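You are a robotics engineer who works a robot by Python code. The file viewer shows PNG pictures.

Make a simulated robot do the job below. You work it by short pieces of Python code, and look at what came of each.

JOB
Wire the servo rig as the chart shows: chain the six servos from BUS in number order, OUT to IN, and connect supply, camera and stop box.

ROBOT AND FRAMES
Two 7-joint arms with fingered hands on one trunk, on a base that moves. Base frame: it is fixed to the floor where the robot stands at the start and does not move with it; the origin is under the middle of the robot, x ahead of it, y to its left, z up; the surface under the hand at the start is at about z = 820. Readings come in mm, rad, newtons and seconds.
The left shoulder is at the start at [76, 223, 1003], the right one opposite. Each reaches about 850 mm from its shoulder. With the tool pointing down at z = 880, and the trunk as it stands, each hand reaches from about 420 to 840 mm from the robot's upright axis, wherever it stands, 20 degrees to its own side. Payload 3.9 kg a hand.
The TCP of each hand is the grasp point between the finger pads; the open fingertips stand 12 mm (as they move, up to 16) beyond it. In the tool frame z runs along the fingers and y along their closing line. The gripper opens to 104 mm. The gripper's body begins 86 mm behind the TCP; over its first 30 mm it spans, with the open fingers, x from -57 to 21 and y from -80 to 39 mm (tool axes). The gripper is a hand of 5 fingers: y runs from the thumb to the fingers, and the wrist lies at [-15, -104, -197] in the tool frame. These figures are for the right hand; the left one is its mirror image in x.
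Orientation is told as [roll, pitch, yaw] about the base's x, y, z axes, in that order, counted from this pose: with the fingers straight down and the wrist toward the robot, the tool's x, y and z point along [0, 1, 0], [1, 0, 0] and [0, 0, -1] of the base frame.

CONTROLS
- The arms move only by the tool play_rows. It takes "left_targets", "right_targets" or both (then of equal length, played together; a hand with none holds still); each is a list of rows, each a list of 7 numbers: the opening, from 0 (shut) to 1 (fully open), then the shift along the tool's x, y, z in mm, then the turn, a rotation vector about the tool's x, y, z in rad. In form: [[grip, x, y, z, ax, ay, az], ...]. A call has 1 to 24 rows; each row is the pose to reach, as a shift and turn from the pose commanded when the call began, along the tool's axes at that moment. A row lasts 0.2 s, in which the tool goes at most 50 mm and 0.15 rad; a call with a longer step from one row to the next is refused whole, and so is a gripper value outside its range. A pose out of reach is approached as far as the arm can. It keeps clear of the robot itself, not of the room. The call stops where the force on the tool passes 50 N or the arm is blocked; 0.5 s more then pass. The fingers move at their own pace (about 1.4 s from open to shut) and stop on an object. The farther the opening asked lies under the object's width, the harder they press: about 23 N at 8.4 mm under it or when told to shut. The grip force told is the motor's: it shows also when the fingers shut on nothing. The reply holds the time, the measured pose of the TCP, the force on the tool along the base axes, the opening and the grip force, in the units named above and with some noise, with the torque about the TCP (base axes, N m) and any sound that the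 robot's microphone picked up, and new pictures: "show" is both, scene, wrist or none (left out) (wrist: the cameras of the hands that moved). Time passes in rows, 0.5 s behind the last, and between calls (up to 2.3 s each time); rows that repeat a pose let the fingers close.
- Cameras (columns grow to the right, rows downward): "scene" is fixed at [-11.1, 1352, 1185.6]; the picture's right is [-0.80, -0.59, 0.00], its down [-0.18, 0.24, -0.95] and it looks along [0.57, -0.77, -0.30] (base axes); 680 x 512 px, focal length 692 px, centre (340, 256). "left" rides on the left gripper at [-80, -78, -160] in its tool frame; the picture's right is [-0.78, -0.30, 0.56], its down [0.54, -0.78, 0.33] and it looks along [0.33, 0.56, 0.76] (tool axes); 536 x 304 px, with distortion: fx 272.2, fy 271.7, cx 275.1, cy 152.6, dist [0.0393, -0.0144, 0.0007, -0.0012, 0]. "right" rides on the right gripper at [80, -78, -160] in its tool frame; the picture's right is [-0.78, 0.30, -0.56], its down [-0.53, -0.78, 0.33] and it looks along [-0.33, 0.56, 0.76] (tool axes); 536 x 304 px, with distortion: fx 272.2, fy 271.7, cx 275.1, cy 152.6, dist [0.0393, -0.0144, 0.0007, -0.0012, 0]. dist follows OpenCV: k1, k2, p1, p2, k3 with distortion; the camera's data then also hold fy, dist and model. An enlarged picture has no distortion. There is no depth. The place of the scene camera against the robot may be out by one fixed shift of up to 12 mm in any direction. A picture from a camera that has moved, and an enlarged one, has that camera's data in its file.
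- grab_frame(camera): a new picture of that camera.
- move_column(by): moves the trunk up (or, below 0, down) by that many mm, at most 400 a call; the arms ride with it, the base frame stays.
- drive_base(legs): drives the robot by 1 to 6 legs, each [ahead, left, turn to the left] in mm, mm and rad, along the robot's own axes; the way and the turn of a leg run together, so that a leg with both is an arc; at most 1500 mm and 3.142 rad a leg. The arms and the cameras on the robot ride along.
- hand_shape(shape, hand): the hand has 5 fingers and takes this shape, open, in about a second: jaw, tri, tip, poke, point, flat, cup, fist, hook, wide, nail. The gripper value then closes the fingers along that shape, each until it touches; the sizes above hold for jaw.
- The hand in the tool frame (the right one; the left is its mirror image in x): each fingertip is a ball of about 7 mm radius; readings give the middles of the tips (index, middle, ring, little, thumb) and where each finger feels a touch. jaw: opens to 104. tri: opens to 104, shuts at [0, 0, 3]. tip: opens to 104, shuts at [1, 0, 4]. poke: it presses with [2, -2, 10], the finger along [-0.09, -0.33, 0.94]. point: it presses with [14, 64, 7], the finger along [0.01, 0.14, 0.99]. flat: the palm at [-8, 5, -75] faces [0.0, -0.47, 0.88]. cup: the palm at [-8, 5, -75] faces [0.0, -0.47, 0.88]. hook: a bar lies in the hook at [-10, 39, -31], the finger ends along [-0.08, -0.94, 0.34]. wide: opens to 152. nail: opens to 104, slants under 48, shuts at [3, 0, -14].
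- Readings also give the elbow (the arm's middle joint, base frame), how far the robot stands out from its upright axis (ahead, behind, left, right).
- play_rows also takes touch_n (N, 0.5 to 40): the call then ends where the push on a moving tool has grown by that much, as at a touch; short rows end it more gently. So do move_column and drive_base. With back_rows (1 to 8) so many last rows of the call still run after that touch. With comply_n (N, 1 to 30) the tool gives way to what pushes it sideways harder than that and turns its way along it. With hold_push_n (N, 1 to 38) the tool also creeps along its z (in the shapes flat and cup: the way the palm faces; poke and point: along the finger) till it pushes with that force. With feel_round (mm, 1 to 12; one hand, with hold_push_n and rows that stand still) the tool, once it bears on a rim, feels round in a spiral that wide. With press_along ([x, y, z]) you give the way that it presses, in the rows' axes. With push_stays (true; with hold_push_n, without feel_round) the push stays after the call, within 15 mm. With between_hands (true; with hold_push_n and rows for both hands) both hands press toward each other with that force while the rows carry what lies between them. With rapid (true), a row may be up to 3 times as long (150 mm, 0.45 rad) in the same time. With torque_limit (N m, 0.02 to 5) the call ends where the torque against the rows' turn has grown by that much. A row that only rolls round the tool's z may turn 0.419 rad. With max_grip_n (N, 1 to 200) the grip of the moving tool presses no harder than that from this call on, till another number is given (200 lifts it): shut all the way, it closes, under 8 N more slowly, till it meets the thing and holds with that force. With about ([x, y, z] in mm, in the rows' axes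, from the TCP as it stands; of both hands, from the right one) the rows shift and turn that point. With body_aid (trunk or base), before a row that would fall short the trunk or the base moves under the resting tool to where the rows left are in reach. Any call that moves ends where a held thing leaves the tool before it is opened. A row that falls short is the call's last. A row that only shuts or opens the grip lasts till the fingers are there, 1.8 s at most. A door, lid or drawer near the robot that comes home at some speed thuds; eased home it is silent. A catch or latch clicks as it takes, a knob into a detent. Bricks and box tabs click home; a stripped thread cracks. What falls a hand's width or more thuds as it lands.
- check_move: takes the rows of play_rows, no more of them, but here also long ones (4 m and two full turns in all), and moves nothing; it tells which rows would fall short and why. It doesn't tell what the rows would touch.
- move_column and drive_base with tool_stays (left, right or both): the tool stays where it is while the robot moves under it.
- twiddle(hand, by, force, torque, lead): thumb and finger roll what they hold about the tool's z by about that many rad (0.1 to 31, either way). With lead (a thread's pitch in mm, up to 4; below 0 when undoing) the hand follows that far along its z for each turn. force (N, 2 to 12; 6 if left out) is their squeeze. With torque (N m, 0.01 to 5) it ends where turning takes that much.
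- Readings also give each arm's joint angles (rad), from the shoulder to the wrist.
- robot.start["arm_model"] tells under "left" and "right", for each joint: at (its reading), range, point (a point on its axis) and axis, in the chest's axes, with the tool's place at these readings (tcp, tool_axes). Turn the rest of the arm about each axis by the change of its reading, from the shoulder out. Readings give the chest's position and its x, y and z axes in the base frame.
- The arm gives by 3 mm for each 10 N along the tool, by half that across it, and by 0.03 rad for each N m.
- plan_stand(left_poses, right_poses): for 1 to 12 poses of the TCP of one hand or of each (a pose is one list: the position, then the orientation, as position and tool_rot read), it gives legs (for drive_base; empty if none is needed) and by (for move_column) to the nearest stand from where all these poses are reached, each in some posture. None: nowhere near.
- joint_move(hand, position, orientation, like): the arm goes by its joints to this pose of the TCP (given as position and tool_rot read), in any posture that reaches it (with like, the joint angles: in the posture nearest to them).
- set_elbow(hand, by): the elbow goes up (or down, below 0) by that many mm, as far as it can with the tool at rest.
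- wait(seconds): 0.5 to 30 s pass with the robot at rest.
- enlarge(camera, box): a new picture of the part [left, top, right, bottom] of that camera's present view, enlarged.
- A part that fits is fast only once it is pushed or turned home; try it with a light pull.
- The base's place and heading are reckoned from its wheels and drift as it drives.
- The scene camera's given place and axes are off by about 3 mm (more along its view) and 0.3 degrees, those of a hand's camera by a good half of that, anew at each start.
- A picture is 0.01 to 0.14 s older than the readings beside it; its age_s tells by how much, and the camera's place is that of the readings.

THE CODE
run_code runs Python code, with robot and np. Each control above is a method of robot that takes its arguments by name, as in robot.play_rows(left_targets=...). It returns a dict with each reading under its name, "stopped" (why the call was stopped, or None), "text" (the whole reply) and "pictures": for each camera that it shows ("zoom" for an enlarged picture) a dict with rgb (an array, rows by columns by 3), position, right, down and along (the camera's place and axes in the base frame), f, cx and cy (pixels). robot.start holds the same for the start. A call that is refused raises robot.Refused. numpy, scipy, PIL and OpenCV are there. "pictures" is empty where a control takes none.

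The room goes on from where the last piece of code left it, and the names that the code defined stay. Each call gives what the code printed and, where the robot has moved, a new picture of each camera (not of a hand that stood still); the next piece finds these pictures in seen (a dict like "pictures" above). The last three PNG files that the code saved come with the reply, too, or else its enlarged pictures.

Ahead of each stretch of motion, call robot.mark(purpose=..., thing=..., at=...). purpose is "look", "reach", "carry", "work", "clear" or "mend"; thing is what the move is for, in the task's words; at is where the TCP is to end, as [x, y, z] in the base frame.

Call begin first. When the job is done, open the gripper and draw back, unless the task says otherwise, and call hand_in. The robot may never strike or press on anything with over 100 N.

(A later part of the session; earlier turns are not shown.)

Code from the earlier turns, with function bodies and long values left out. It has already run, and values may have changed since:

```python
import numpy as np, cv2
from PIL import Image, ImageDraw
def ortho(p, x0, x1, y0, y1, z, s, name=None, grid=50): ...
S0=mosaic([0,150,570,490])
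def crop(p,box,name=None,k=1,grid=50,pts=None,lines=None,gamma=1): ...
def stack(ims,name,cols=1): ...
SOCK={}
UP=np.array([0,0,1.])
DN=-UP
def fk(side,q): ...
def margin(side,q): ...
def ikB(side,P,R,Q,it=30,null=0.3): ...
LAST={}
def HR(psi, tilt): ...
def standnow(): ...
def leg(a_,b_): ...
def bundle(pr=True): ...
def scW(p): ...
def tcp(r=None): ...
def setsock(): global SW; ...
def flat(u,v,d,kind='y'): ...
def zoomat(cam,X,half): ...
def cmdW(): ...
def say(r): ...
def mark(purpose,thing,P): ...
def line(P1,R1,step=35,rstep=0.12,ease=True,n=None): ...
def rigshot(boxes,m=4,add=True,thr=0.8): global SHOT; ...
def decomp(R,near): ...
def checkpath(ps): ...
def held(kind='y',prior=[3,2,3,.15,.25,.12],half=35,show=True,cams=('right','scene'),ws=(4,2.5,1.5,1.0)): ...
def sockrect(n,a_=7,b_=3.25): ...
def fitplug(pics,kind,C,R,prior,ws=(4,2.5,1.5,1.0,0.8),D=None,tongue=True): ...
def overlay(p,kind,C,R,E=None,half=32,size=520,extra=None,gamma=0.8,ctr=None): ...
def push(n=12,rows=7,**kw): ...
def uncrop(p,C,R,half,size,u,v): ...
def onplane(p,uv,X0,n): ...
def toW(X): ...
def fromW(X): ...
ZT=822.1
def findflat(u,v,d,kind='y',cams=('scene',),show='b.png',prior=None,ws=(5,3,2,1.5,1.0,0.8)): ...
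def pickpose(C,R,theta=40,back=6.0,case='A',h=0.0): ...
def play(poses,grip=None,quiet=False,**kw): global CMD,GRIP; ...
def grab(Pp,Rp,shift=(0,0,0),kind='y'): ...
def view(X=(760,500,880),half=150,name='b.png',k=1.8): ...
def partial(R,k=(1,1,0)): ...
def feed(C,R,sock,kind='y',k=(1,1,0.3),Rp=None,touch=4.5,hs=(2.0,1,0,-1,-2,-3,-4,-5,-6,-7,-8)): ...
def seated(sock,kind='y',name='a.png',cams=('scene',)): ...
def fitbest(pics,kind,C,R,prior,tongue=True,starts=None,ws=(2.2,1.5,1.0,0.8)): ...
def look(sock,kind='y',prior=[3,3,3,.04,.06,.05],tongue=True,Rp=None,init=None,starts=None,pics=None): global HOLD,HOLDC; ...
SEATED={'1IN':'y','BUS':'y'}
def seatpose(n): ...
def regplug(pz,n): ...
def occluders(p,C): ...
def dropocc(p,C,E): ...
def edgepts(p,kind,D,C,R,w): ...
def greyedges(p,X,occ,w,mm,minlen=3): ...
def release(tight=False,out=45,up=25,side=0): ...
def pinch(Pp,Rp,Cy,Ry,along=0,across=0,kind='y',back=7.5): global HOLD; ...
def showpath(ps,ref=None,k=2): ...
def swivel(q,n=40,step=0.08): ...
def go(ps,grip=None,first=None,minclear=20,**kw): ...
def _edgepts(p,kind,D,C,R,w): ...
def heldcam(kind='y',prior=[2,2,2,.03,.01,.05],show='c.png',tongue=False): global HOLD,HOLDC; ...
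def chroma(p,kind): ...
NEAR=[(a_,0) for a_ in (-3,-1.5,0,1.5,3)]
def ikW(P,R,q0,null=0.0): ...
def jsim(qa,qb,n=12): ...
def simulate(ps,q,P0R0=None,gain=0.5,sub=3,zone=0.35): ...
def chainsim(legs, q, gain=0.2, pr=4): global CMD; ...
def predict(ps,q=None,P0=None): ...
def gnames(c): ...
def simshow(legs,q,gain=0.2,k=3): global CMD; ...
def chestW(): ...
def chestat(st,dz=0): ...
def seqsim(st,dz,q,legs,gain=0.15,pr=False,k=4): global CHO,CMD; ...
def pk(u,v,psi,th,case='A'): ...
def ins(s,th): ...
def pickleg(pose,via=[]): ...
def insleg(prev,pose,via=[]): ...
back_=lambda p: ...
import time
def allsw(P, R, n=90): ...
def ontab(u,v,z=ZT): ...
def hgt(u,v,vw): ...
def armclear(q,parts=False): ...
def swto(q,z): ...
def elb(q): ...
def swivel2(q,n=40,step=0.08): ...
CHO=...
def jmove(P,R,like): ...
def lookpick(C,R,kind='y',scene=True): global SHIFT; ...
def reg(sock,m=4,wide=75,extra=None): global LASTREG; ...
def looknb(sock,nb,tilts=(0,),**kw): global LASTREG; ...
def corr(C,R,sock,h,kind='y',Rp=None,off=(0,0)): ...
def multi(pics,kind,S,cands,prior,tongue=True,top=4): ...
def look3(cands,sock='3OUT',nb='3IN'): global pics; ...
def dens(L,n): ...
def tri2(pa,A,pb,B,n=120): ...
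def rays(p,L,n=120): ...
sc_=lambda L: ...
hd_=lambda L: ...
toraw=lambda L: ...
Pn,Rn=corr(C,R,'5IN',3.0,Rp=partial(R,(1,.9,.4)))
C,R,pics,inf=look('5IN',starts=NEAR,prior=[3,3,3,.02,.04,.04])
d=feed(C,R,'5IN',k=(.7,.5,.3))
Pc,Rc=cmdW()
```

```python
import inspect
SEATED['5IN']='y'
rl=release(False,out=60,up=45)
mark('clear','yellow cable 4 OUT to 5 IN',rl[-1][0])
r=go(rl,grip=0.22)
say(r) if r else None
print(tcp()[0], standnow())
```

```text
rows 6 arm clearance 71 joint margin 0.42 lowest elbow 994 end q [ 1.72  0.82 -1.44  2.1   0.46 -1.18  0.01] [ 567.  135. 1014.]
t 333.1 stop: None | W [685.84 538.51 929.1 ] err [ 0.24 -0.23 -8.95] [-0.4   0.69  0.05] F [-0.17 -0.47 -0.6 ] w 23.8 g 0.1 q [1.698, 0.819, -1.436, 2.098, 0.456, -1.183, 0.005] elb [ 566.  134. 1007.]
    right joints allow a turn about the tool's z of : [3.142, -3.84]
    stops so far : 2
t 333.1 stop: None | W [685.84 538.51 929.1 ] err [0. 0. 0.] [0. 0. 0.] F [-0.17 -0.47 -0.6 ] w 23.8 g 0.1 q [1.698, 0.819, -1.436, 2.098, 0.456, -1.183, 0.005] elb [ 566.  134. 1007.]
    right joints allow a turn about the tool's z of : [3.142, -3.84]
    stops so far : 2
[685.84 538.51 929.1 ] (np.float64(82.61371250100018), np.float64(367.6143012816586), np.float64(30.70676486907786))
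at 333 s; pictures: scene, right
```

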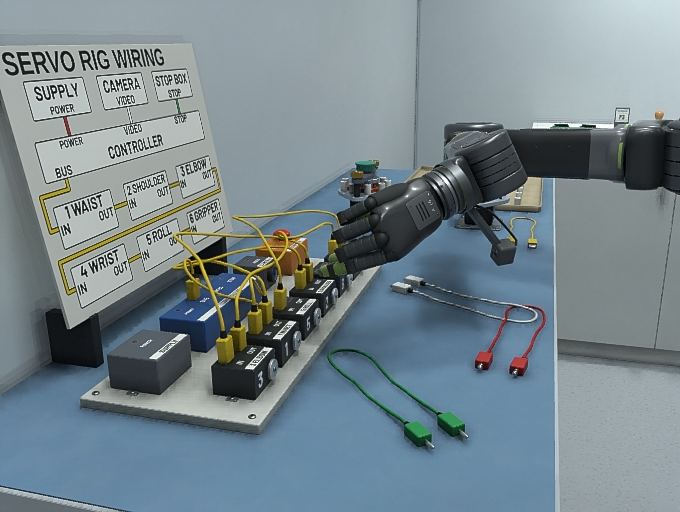

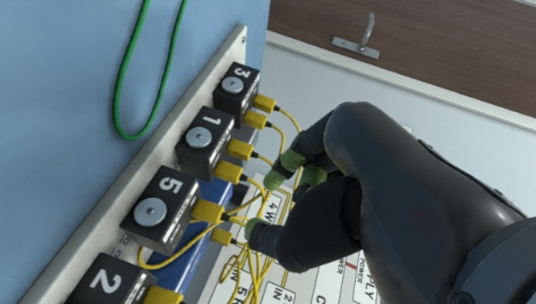

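```python
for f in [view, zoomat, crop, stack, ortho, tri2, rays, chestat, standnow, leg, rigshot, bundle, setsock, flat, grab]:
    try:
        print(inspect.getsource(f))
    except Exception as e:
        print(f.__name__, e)
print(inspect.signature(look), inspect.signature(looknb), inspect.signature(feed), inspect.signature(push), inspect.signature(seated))
a=robot.enlarge(camera='scene',box=[150,190,380,400])
b=robot.enlarge(camera='scene',box=[470,190,570,270])
```

```text
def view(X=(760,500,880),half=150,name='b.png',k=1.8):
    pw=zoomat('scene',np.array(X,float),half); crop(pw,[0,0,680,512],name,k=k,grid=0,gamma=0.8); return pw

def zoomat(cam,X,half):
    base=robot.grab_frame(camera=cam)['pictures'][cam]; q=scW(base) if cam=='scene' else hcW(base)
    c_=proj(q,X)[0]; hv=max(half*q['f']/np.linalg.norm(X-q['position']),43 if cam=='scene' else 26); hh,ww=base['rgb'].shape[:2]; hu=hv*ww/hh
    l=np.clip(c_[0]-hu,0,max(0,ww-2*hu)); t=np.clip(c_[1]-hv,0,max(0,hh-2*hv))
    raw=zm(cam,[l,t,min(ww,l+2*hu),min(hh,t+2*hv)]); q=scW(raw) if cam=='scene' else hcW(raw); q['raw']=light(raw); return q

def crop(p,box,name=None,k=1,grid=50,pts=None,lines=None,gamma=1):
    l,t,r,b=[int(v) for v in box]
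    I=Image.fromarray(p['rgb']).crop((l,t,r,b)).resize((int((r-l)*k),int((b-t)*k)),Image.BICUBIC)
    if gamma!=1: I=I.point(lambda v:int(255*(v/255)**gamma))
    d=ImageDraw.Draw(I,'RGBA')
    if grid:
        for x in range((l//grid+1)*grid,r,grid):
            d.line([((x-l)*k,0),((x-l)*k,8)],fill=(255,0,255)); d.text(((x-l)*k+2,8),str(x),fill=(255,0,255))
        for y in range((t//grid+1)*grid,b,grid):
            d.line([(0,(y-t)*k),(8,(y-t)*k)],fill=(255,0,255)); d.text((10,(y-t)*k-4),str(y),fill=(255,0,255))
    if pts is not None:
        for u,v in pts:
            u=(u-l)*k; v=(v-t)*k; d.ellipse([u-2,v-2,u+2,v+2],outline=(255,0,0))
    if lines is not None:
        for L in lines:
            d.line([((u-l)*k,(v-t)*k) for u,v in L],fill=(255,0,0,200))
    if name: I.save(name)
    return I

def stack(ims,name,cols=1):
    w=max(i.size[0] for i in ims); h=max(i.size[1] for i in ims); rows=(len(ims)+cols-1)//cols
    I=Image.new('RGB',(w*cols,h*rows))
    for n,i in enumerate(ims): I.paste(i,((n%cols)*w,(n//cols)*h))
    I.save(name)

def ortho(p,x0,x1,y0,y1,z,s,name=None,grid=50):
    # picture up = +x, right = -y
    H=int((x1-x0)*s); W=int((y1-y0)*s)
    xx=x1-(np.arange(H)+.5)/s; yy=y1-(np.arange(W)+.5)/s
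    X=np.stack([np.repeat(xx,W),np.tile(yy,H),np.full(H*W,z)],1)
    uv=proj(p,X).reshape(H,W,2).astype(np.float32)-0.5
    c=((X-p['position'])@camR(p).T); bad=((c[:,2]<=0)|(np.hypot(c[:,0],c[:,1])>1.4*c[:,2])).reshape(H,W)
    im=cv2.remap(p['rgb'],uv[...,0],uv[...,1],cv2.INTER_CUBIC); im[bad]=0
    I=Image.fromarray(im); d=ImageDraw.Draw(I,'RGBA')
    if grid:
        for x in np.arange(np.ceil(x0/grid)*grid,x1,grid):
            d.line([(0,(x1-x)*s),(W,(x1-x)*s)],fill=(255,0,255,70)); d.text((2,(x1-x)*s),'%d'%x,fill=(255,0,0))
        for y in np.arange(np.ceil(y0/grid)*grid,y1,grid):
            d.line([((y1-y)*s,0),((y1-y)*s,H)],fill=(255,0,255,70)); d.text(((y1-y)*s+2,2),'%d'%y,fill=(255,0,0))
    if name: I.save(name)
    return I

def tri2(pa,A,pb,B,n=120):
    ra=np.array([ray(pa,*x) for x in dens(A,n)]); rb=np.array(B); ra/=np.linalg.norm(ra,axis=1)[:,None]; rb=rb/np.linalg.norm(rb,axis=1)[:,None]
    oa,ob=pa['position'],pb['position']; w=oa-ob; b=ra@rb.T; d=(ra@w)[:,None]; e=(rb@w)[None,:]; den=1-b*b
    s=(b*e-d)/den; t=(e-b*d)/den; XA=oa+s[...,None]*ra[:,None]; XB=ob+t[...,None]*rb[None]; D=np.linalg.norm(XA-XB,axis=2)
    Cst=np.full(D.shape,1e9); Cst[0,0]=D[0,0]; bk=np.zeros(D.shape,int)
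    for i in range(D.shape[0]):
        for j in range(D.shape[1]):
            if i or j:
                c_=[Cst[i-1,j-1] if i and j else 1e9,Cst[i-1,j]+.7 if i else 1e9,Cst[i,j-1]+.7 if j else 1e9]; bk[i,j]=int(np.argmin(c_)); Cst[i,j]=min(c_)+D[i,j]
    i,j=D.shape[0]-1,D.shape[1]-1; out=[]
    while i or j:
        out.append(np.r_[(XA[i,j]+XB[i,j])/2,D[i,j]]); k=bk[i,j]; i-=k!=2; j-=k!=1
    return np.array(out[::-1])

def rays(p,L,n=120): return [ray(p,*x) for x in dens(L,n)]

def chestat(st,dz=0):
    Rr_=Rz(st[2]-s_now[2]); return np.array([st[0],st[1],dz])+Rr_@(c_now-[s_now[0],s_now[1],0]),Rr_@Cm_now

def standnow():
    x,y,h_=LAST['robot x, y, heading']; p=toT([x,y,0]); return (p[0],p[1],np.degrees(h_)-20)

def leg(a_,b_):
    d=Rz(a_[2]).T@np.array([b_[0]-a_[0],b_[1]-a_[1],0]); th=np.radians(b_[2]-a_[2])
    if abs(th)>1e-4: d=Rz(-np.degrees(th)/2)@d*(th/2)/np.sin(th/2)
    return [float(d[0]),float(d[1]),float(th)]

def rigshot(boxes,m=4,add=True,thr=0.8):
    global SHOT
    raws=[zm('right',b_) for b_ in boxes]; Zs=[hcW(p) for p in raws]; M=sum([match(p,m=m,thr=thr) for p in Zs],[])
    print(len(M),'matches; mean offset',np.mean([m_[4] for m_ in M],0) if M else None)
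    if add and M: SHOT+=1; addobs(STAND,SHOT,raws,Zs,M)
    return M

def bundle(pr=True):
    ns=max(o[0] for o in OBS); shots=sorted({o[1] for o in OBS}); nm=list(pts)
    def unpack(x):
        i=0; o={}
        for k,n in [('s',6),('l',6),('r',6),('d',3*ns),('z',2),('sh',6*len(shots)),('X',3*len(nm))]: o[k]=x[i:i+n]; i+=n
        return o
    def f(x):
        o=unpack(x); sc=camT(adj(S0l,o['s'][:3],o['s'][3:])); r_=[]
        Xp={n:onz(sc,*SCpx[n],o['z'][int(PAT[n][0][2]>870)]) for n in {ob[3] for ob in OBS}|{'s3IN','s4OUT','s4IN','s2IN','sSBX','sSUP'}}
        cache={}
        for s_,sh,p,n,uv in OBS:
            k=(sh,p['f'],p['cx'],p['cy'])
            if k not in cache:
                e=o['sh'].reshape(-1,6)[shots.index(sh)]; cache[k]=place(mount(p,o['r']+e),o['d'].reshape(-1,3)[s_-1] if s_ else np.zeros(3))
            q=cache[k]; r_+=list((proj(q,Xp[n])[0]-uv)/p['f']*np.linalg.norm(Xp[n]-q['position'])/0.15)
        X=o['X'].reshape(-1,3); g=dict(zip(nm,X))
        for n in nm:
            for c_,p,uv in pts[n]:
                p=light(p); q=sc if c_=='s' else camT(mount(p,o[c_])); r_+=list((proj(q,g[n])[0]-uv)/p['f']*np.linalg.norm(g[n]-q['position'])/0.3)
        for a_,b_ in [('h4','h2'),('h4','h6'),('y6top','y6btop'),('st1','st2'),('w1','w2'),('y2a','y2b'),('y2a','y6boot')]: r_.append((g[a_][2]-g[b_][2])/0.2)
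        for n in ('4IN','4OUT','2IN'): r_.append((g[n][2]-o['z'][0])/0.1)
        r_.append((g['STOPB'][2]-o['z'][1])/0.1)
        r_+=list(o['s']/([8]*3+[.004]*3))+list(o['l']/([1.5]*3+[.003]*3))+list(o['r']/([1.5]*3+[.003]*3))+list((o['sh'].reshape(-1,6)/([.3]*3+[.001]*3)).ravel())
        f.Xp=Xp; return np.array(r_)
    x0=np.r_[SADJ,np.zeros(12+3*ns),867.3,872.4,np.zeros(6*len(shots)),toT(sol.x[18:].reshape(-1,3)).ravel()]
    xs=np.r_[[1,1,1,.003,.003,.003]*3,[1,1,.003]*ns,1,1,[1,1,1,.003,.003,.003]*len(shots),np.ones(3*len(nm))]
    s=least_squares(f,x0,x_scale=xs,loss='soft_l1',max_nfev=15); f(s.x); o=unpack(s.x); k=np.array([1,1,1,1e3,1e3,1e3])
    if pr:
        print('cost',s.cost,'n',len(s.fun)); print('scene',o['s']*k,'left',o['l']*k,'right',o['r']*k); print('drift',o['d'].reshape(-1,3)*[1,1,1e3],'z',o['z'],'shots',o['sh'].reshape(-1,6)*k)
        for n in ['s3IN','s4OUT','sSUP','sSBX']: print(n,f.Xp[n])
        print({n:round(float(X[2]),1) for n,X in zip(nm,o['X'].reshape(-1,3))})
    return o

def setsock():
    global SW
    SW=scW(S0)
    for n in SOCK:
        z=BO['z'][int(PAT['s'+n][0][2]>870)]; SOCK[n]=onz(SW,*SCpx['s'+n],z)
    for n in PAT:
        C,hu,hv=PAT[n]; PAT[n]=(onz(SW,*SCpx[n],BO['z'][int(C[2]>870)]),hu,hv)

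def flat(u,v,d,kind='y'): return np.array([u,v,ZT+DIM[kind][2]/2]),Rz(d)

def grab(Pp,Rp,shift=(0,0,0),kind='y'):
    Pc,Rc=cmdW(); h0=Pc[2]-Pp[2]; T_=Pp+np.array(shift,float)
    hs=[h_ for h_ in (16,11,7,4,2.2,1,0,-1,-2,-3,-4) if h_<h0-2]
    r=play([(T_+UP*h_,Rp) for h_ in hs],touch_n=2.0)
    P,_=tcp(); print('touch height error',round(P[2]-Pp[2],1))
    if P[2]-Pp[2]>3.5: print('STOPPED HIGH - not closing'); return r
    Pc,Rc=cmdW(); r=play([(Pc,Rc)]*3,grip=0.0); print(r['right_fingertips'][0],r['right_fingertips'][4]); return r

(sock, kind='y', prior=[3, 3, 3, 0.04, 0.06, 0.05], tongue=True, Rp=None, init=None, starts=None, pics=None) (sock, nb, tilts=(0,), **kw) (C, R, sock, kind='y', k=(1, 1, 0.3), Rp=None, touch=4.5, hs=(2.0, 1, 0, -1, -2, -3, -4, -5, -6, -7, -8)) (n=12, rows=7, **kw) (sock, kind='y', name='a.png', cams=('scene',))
at 333 s; pictures: 1061_zoom.png, 1062_zoom.png
```

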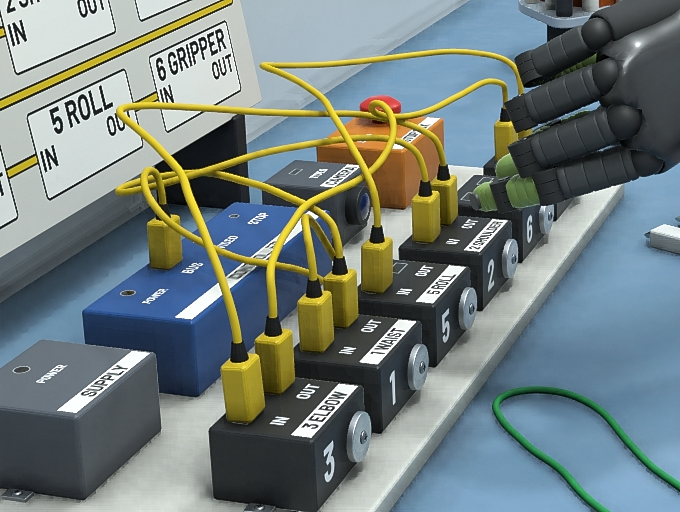

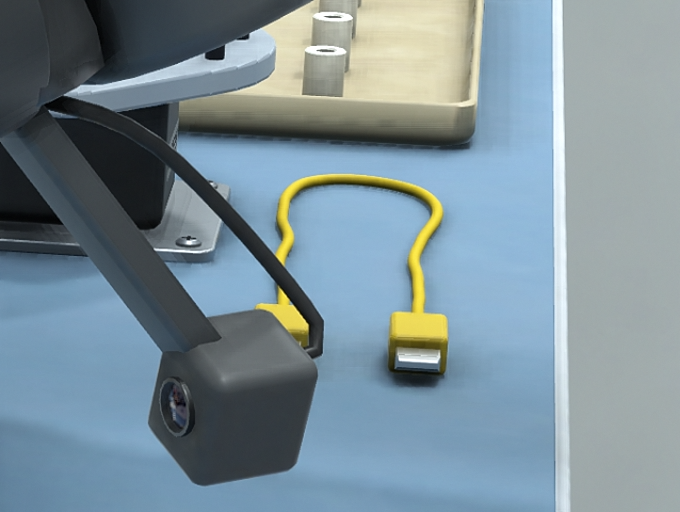

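```python
import os,glob
sc=sorted(glob.glob('pics/*scene.png')); print(len(sc)); print([os.path.basename(f)[:4] for f in sc])
```

```text
274
['000_', '001_', '011_', '047_', '059_', '071_', '075_', '087_', '090_', '092_', '1000', '1007', '1009', '1015', '1019', '1022', '1023', '1033', '1035', '1042', '1044', '1047', '1051', '1053', '1057', '105_', '1060', '118_', '127_', '128_', '129_', '130_', '136_', '140_', '144_', '148_', '152_', '154_', '156_', '161_', '163_', '169_', '174_', '176_', '180_', '182_', '184_', '188_', '190_', '204_', '206_', '212_', '214_', '220_', '222_', '228_', '230_', '236_', '238_', '239_', '241_', '243_', '246_', '248_', '249_', '255_', '257_', '262_', '264_', '268_', '270_', '272_', '279_', '281_', '283_', '288_', '295_', '297_', '303_', '305_', '307_', '309_', '310_', '314_', '316_', '321_', '323_', '328_', '330_', '334_', '343_', '345_', '347_', '356_', '358_', '366_', '368_', '370_', '374_', '376_', '378_', '380_', '382_', '383_', '389_', '391_', '397_', '405_', '407_', '409_', '411_', '414_', '416_', '425_', '427_', '429_', '436_', '447_', '449_', '451_', '453_', '455_', '459_', '461_', '464_', '466_', '472_', '474_', '480_', '483_', '485_', '488_', '490_', '497_', '499_', '509_', '511_', '513_', '515_', '517_', '521_', '522_', '524_', '526_', '530_', '534_', '536_', '542_', '544_', '549_', '557_', '559_', '566_', '568_', '571_', '575_', '576_', '580_', '582_', '584_', '587_', '588_', '593_', '597_', '601_', '608_', '610_', '619_', '626_', '633_', '635_', '640_', '642_', '645_', '649_', '653_', '656_', '660_', '663_', '664_', '666_', '672_', '678_', '680_', '686_', '688_', '690_', '694_', '696_', '699_', '710_', '712_', '721_', '729_', '731_', '737_', '739_', '745_', '747_', '750_', '752_', '760_', '762_', '763_', '771_', '773_', '775_',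 '781_', '783_', '785_', '786_', '793_', '795_', '797_', '802_', '804_', '806_', '813_', '815_', '817_', '823_', '825_', '827_', '833_', '835_', '837_', '843_', '845_', '847_', '853_', '855_', '857_', '858_', '860_', '867_', '869_', '871_', '873_', '875_', '879_', '882_', '884_', '886_', '888_', '890_', '892_', '899_', '901_', '903_', '905_', '907_', '911_', '916_', '918_', '924_', '931_', '933_', '940_', '942_', '945_', '949_', '952_', '954_', '956_', '959_', '962_', '964_', '968_', '975_', '978_', '985_', '988_', '992_', '998_']
at 333 s; pictures: none, as the robot has not moved
```

```python
sc=sorted(glob.glob('pics/*scene.png'),key=lambda f:int(os.path.basename(f).split('_')[0]))
num=lambda f:int(os.path.basename(f).split('_')[0])
sel=[f for f in sc if num(f)>=690][::4]
ims=[]
for f in sel:
    I=Image.open(f).convert('RGB').crop((140,90,620,440)).resize((360,262)); ImageDraw.Draw(I).text((4,4),str(num(f)),fill=(255,0,0)); ims.append(I)
print(len(ims)); stack(ims[:12],'a.png',cols=4); stack(ims[12:24],'b.png',cols=4)
```

```text
26
at 333 s; pictures: a.png, b.png
```

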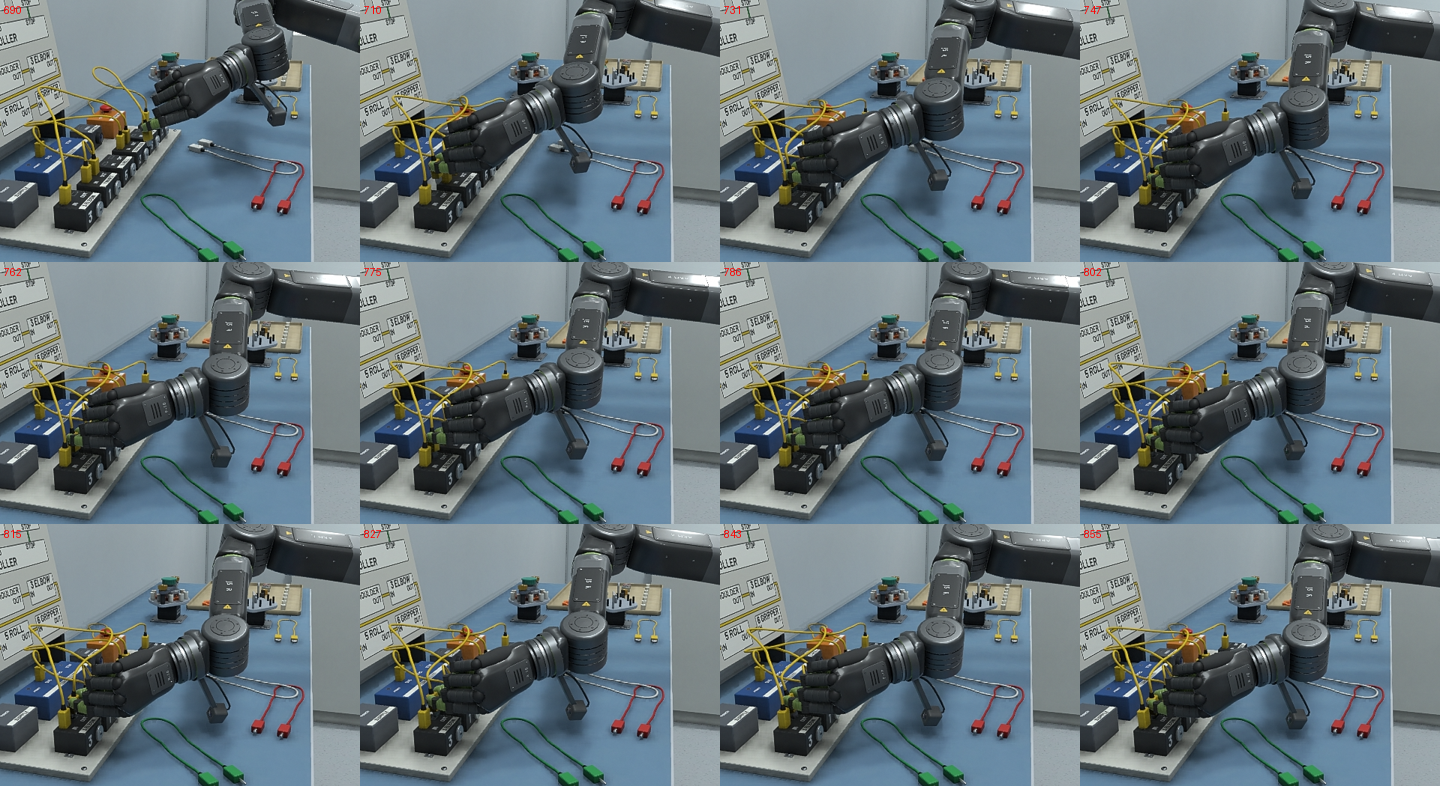

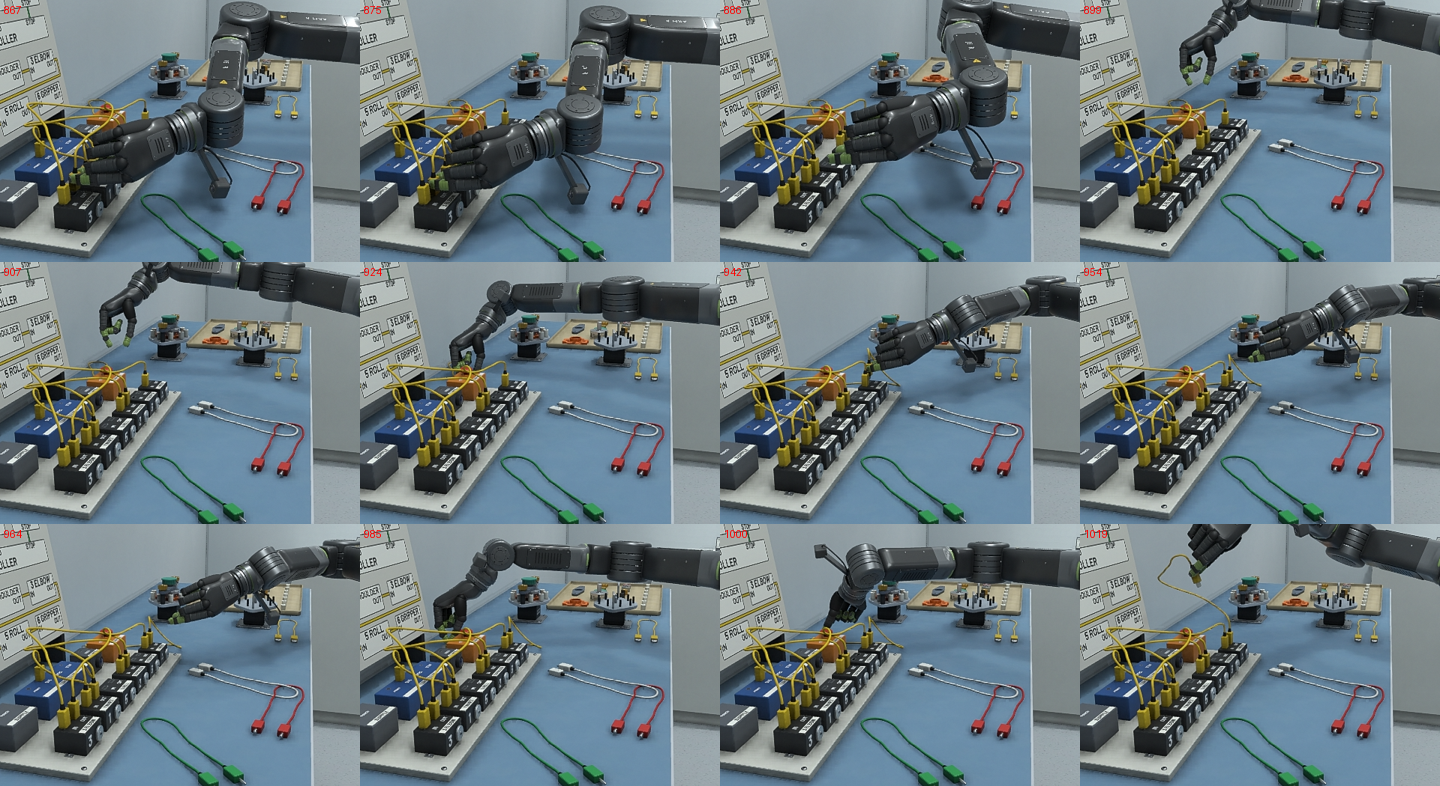

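```python
sel=[f for f in sc if 120<=num(f)<690][::7]
ims=[]
for f in sel:
    I=Image.open(f).convert('RGB').crop((140,90,620,440)).resize((360,262)); ImageDraw.Draw(I).text((4,4),str(num(f)),fill=(255,0,0)); ims.append(I)
print(len(ims)); stack(ims[:12],'a.png',cols=4); stack(ims[12:24],'b.png',cols=4)
I=ortho(scW(S0),420,980,-250,880,ZT+3,1.2,'c.png',grid=100)
```

```text
23
at 333 s; pictures: a.png, b.png, c.png
```

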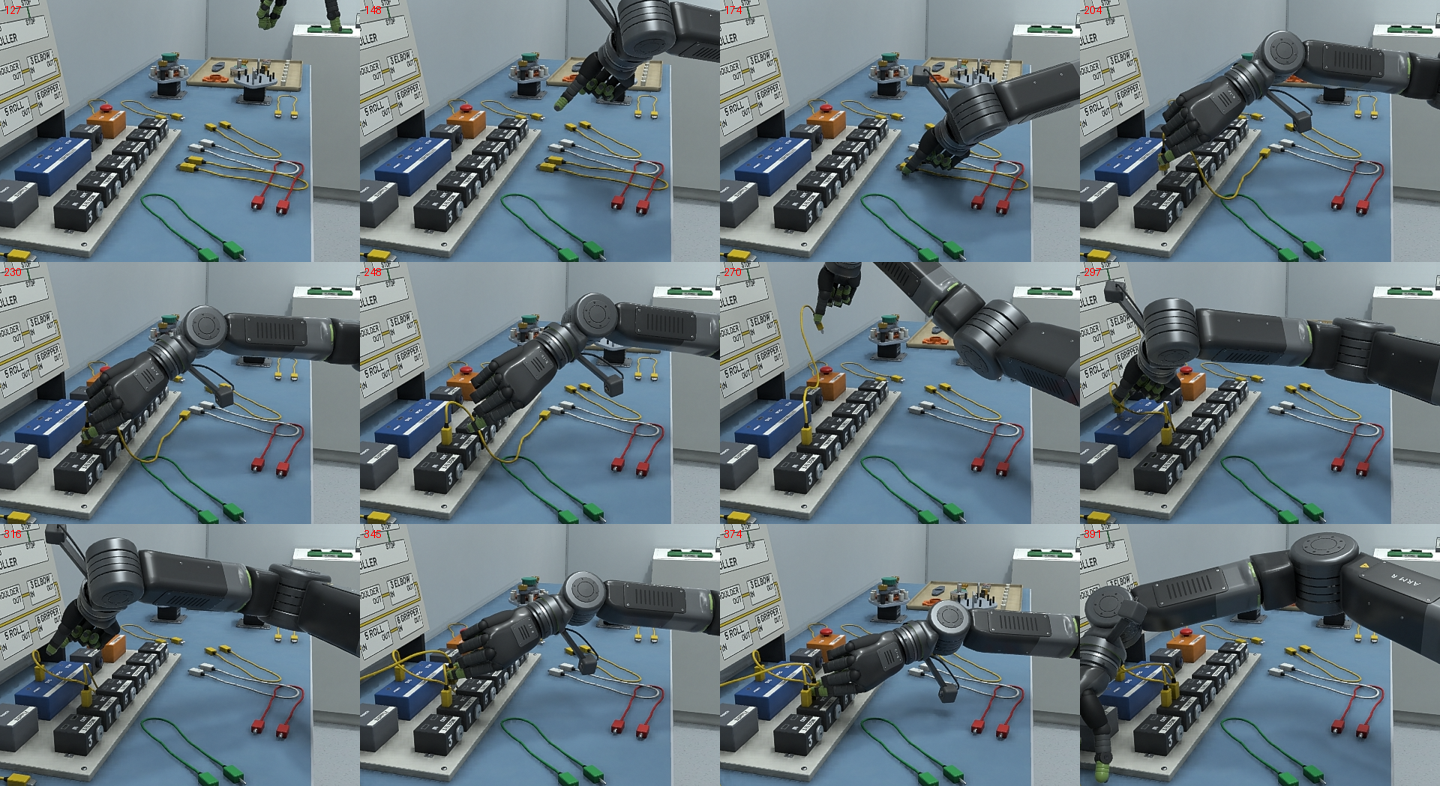

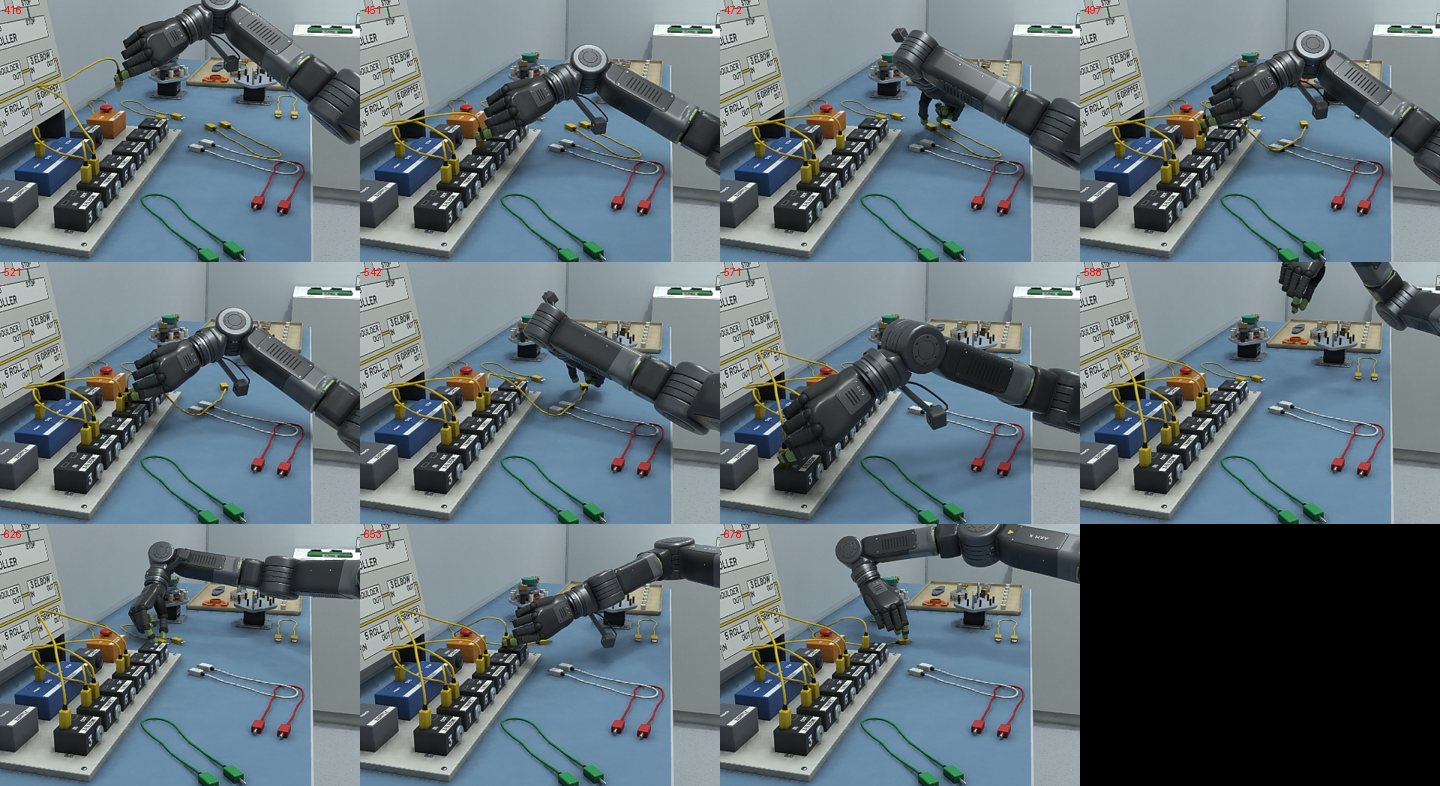

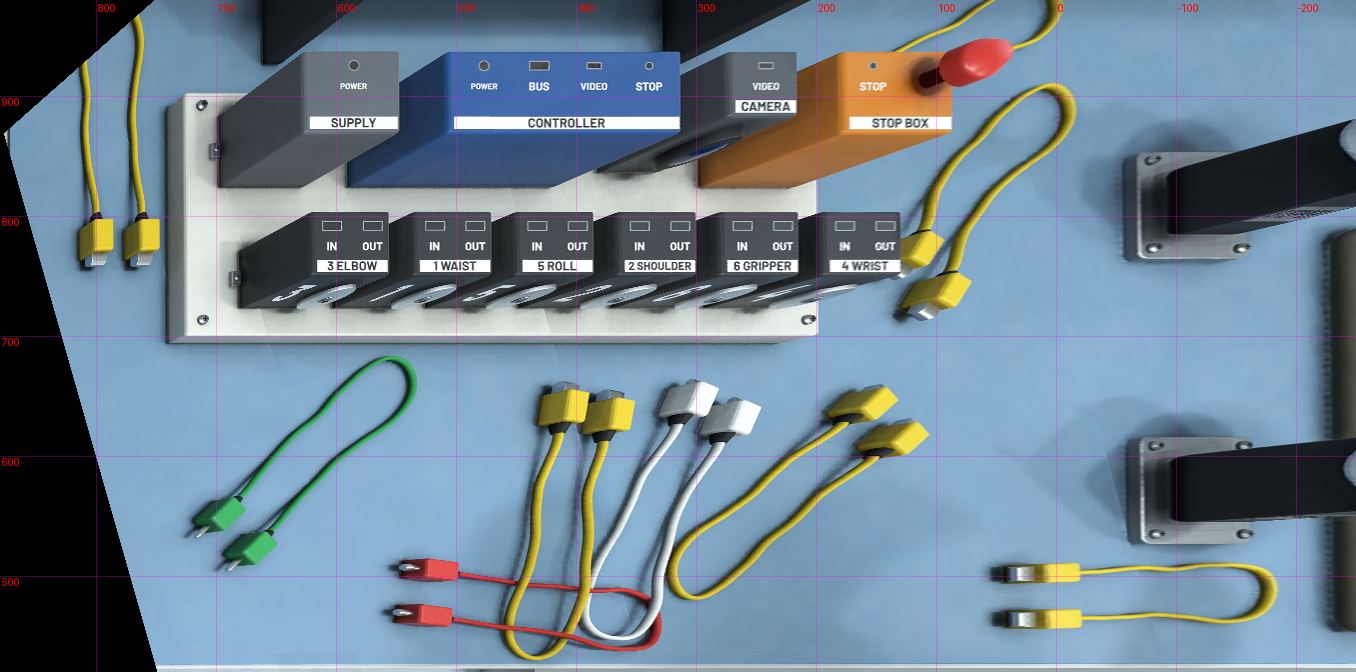

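```python
c_now,Cm_now=chestW(); s_now=standnow()
q=np.array(LAST['right_joints']) if 'right_joints' in LAST else None
print([k for k in LAST if k not in('pictures','text')])
print([ (j['range']) for j in robot.start['arm_model']['right']['joints']] if 'joints' in robot.start['arm_model']['right'] else robot.start['arm_model']['right'])
```

```text
['stopped', 't', 'left_position', 'left_tool_rot', 'left_force', 'left_ft_torque', 'left_gripper_width', 'left_grip_force', 'left_shape', 'left_fingertips', 'left_joint angles', 'left_elbow', 'right_position', 'right_tool_rot', 'right_force', 'right_ft_torque', 'right_gripper_width', 'right_grip_force', 'right_shape', 'right_fingertips', 'right_joint angles', 'right_elbow', "right joints allow a turn about the tool's z of", 'trunk travel left (down, up)', 'robot x, y, heading', 'stands out', 'chest position', 'chest axes', 'stops so far']
{'at': [2.23071, 0.07121, -1.20777, 1.71409, -1.75196, 1.93749, -1.57219], 'range': [[-1.15192, 2.96706], [-0.40143, 2.56563], [-2.56563, 2.56563], [0.03491, 2.51327], [-2.86234, 2.86234], [-2.00713, 2.00713], [-3.00197, 3.00197]], 'point': [[38.7, -156.0, 0.0], [38.8, -225.5, -0.1], [116.1, -232.6, 60.0], [293.3, -230.5, 206.9], [281.7, -139.1, 242.5], [224.7, 52.6, 290.3], [267.1, 52.8, 255.3]], 'axis': [[0.0006, -1.0, -0.0024], [0.6141, 0.0022, -0.7892], [0.7873, -0.0721, 0.6124], [-0.5938, -0.3563, 0.7214], [-0.2769, 0.9323, 0.2326], [-0.6361, 0.0035, -0.7716], [0.7716, 0.0033, -0.6361]], 'slides': [False, False, False, False, False, False, False], 'tcp': [372.3, 68.4, 122.9], 'tool_axes': [[-0.0012, 1.0, 0.0037], [0.9724, 0.0003, 0.2334], [0.2334, 0.0039, -0.9724]]}
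at 333 s; pictures: none, as the robot has not moved
```

```python
Cy,Ry=findflat(465,23,90,'y',cams=('scene',))
def showsw(P,R,lab=''):
    o=allsw(P,R); o=[x for x in o if x[2]>0.05]; o.sort(key=lambda x:x[0][0])
    print(lab,len(o))
    lastq=None
    for q,e,m_,cl in o:
        if lastq is None or np.abs(q-lastq).max()>0.35: print('   ',q.round(2),e.round(),round(m_,2),round(cl)); lastq=q
Pp,Rp=pickpose(Cy,Ry,27,6.7,'A'); showsw(Pp,Rp,'pick')
showsw(*ins('5OUT',27),'5OUT'); showsw(*ins('6IN',27),'6IN')
showsw(*pk(600,470,170,27),'pick2')
```

```text
plug [464.07  20.45 827.75] 91.4 [47, 0] (0.04, 1.0)
pick 19
    [-0.86  0.36  1.61  2.19  1.77 -1.39  0.08] [ 92. -40. 877.] 0.29 73
    [-0.5   0.39  1.68  2.19  1.61 -1.75  0.12] [155. -12. 798.] 0.26 73
5OUT 40
    [-0.99  2.28  1.    1.98  0.3  -0.8   0.44] [ 555.  114. 1095.] 0.16 68
    [ 0.77  0.13 -0.09  1.98  0.21 -1.32 -1.24] [433. 271. 758.] 0.53 -58
    [ 0.88  0.53 -0.44  1.98  0.34 -1.2  -0.79] [496. 171. 810.] 0.53 -58
    [ 1.17  0.82 -0.89  1.98  0.39 -1.06 -0.38] [538. 113. 898.] 0.53 18
    [ 1.44  0.92 -1.25  1.98  0.39 -0.97 -0.15] [552.  98. 957.] 0.53 68
    [ 1.73  0.94 -1.62  1.98  0.37 -0.9   0.07] [ 558.   97. 1012.] 0.53 68
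    [ 2.07  0.88 -2.05  1.98  0.32 -0.82  0.36] [ 557.  108. 1078.] 0.52 68
    [ 2.41  0.68 -2.51  1.98  0.18 -0.74  0.82] [ 540.  151. 1164.] 0.05 68
6IN 43
    [-0.99  1.84  1.04  2.15  0.35 -0.65  0.13] [ 494.   -8. 1051.] 0.16 68
    [-0.67  1.93  0.65  2.15  0.23 -0.61  0.36] [ 496.    3. 1092.] 0.36 68
    [-0.42  2.16  0.27  2.15 -0.05 -0.59  0.85] [ 494.   41. 1163.] 0.36 68
    [ 0.58  0.7  -0.04  2.15  0.61 -1.17 -0.98] [452.  84. 796.] 0.36 -58
    [ 0.7   1.07 -0.38  2.15  0.6  -0.93 -0.6 ] [475.  13. 886.] 0.36 6
    [ 1.    1.25 -0.78  2.15  0.54 -0.81 -0.34] [485.  -8. 950.] 0.36 33
    [ 1.42  1.32 -1.28  2.15  0.48 -0.73 -0.16] [490. -13. 993.] 0.36 46
    [ 1.87  1.33 -1.78  2.15  0.41 -0.68  0.  ] [ 493.  -11. 1027.] 0.36 68
    [ 2.24  1.28 -2.2   2.15  0.33 -0.64  0.18] [ 495.   -6. 1060.] 0.36 68
pick2 47
    [-1.02  2.21  1.01  1.61  2.52 -0.85 -0.49] [ 550.   92. 1083.] 0.13 18
    [ 0.95  0.44 -0.13  1.61  1.32 -1.87 -0.13] [506. 199. 817.] 0.14 -58
    [ 1.05  0.71 -0.48  1.61  1.6  -1.56 -0.1 ] [528. 133. 867.] 0.44 -13
    [ 1.27  0.9  -0.88  1.61  1.83 -1.31 -0.14] [543.  96. 927.] 0.7 18
    [ 1.55  0.98 -1.31  1.61  2.04 -1.12 -0.21] [549.  81. 982.] 0.82 18
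    [ 1.81  0.99 -1.68  1.61  2.23 -0.99 -0.31] [ 551.   80. 1027.] 0.63 18
    [ 2.16  0.92 -2.19  1.61  2.57 -0.83 -0.53] [ 550.   95. 1091.] 0.29 18
at 333 s; pictures: b.png
```

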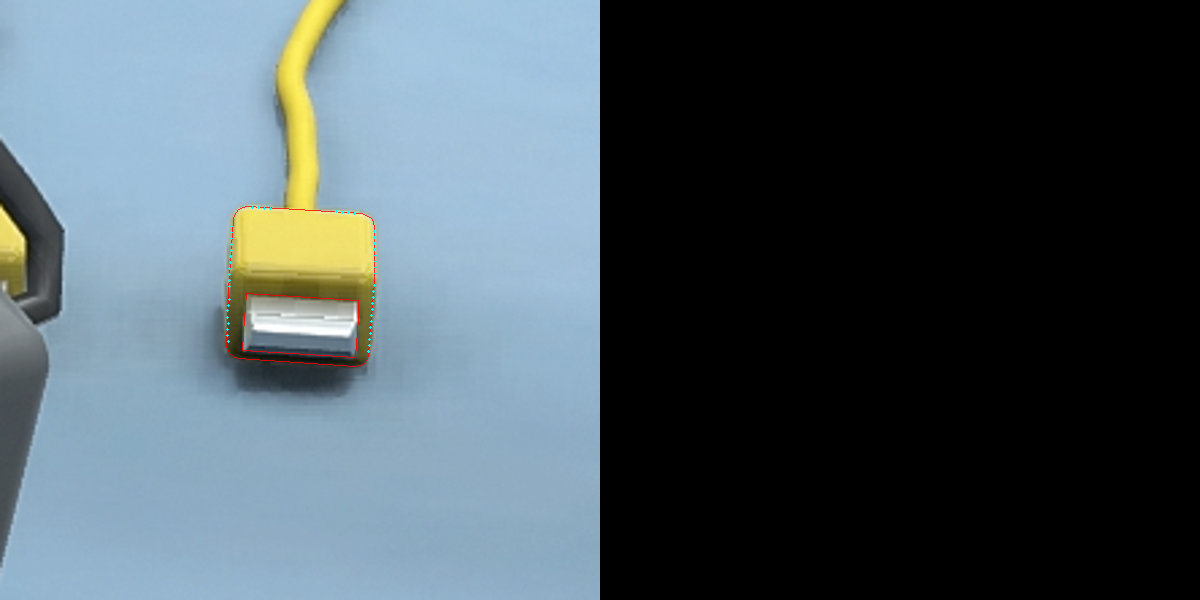

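```python
q_now=np.array(LAST['right_joint angles'])
print(LAST['trunk travel left (down, up)'], LAST['stands out'], LAST['left_position'], c_now)
def reachtab(st,dz,poses):
    global CHO
    CHO=chestat(st,dz); out=[]
    try:
        for P,R in poses:
            c,Cm=chestW(); Pc_,Rc_=Cm.T@(np.array(P)-c),Cm.T@R
            Q=np.array([[a,b,c_,1.6,d,-1.2,e] for a,c_ in ((0.8,-0.3),(1.3,-1.0),(1.8,-1.6),(2.2,-2.1)) for b in (0.6,1.3) for d in (0.3,1.8) for e in (-1,1)],float)
            Q,e,ps_=ikB('right',np.tile(Pc_,(len(Q),1)),np.tile(Rc_,(len(Q),1,1)),Q,it=25,null=0.0)
            ok=(e<1)&(Q[:,5]<0)&(Q[:,0]>0.5); best=-1
            for q in Q[ok]:
                m_=margin('right',q).min()
                if m_>best and armclear(q)>=17: best=m_
            out.append(round(best,2))
    finally: CHO=None
    return out
t0=time.time()
PO=[(Pp,Rp),(np.array([600,440,1170.]),HR(180,-50)),ins('5OUT',27),pk(600,470,185,27),ins('6IN',27)]
res=[]
for hd in (-15,0,15,30):
    sup={-15:285,0:265,15:285,30:301}[hd]
    for u in (425-sup-35,425-sup-110,425-sup-185):
        for v in (250,350,450,550,650):
            o=reachtab((u,v,hd),0,PO); res.append((min(o),(u,v,hd),o))
res.sort(key=lambda x:-x[0])
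for r_ in res[:14]: print(r_)
print(time.time()-t0)
```

```text
[-151.0, 240.0] [634.0, 432.0, 613.0, 514.0] [-208.7, 924.5, 1076.2] [ 102.6   383.99 1030.2 ]
(-1, (105, 250, -15), [np.float64(0.16), np.float64(0.14), -1, -1, np.float64(0.23)])
(-1, (105, 350, -15), [np.float64(0.35), np.float64(0.44), np.float64(0.16), -1, np.float64(0.51)])
(-1, (105, 450, -15), [np.float64(0.63), np.float64(0.68), np.float64(0.45), -1, np.float64(0.76)])
(-1, (105, 550, -15), [np.float64(0.82), np.float64(0.83), np.float64(0.71), -1, np.float64(0.93)])
(-1, (105, 650, -15), [np.float64(0.68), np.float64(0.82), np.float64(0.92), -1, np.float64(1.02)])
(-1, (30, 250, -15), [np.float64(0.41), -1, -1, -1, np.float64(0.04)])
(-1, (30, 350, -15), [np.float64(0.59), np.float64(0.32), -1, -1, np.float64(0.35)])
(-1, (30, 450, -15), [np.float64(0.85), np.float64(0.58), np.float64(0.29), -1, np.float64(0.59)])
(-1, (30, 550, -15), [np.float64(0.87), np.float64(0.78), np.float64(0.54), -1, np.float64(0.78)])
(-1, (30, 650, -15), [np.float64(0.61), np.float64(0.83), np.float64(0.74), -1, np.float64(0.87)])
(-1, (-45, 250, -15), [np.float64(0.7), -1, -1, -1, -1])
(-1, (-45, 350, -15), [np.float64(0.86), np.float64(0.09), -1, -1, -1])
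(-1, (-45, 450, -15), [np.float64(0.96), np.float64(0.39), -1, -1, np.float64(0.26)])
(-1, (-45, 550, -15), [np.float64(0.82), np.float64(0.6), np.float64(0.2), -1, np.float64(0.43)])
13.712932109832764
at 333 s; pictures: none, as the robot has not moved
```

```python
o=allsw(*pk(600,470,170,27)); q=o[0][0]; print(armclear(q,True)); c,Cm=chestW(); print((fk('right',q)[2]@Cm.T+c).round())
t0=time.time()
PO=[(Pp,Rp),(np.array([600,440,1170.]),HR(180,-50)),ins('5OUT',27),pk(570,450,170,27),pk(570,450,195,27),ins('6IN',27)]
res=[]
for hd in (-15,0,15,30):
    sup={-15:285,0:265,15:285,30:301}[hd]
    for u in (425-sup-35,425-sup-110):
        for v in (450,550,650,750):
            o=reachtab((u,v,hd),0,PO); res.append((min(o),(u,v,hd),[float(x) for x in o]))
res.sort(key=lambda x:-x[0])
for r_ in res[:20]: print(r_)
print(time.time()-t0)
```

```text
(np.float64(84.45660093410538), np.float64(18.430563681396123), np.float64(211.38848293621538), np.float64(134.63133234392632))
[[ 214.  269. 1022.]
 [ 249.  209. 1022.]
 [ 336.  170. 1047.]
 [ 549.   98. 1097.]
 [ 608.  173. 1071.]
 [ 694.  347. 1004.]
 [ 680.  383.  964.]]
(np.float64(0.48), (125, 450, 0), [0.48, 0.65, 0.72, 0.76, 0.53, 0.59])
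(np.float64(0.47), (125, 550, 0), [0.61, 0.59, 0.6, 0.69, 0.47, 0.59])
(np.float64(0.42), (105, 650, 15), [0.48, 0.57, 0.45, 0.58, 0.42, 0.6])
(np.float64(0.41), (30, 450, 15), [0.41, 0.68, 0.85, 0.69, 0.43, 0.74])
(np.float64(0.38), (125, 650, 0), [0.63, 0.63, 0.58, 0.57, 0.38, 0.69])
(np.float64(0.38), (30, 550, 15), [0.49, 0.68, 0.75, 0.62, 0.38, 0.77])
(np.float64(0.31), (50, 450, 0), [0.65, 0.75, 0.74, 0.65, 0.31, 0.91])
(np.float64(0.31), (30, 650, 15), [0.61, 0.67, 0.76, 0.51, 0.31, 0.89])
(np.float64(0.31), (14, 650, 30), [0.48, 0.7, 0.65, 0.5, 0.31, 0.67])
(np.float64(0.3), (105, 550, -15), [0.82, 0.83, 0.71, 0.59, 0.3, 0.93])
(np.float64(0.3), (50, 550, 0), [0.71, 0.77, 0.93, 0.58, 0.3, 0.91])
(np.float64(0.29), (105, 550, 15), [0.29, 0.5, 0.45, 0.69, 0.5, 0.47])
(np.float64(0.27), (89, 650, 30), [0.27, 0.55, 0.37, 0.54, 0.36, 0.55])
(np.float64(0.23), (50, 650, 0), [0.5, 0.77, 0.9, 0.48, 0.23, 1.02])
(np.float64(0.22), (105, 650, -15), [0.68, 0.82, 0.92, 0.48, 0.22, 1.02])
(np.float64(0.22), (14, 550, 30), [0.22, 0.56, 0.61, 0.59, 0.42, 0.67])
(np.float64(0.18), (105, 450, 15), [0.18, 0.53, 0.55, 0.79, 0.57, 0.44])
(np.float64(0.12), (105, 450, -15), [0.63, 0.68, 0.45, 0.44, 0.12, 0.76])
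(np.float64(0.1), (14, 450, 30), [0.1, 0.6, 0.67, 0.7, 0.49, 0.61])
(np.float64(0.08), (89, 550, 30), [0.08, 0.44, 0.32, 0.65, 0.51, 0.39])
8.034937858581543
at 333 s; pictures: none, as the robot has not moved
```

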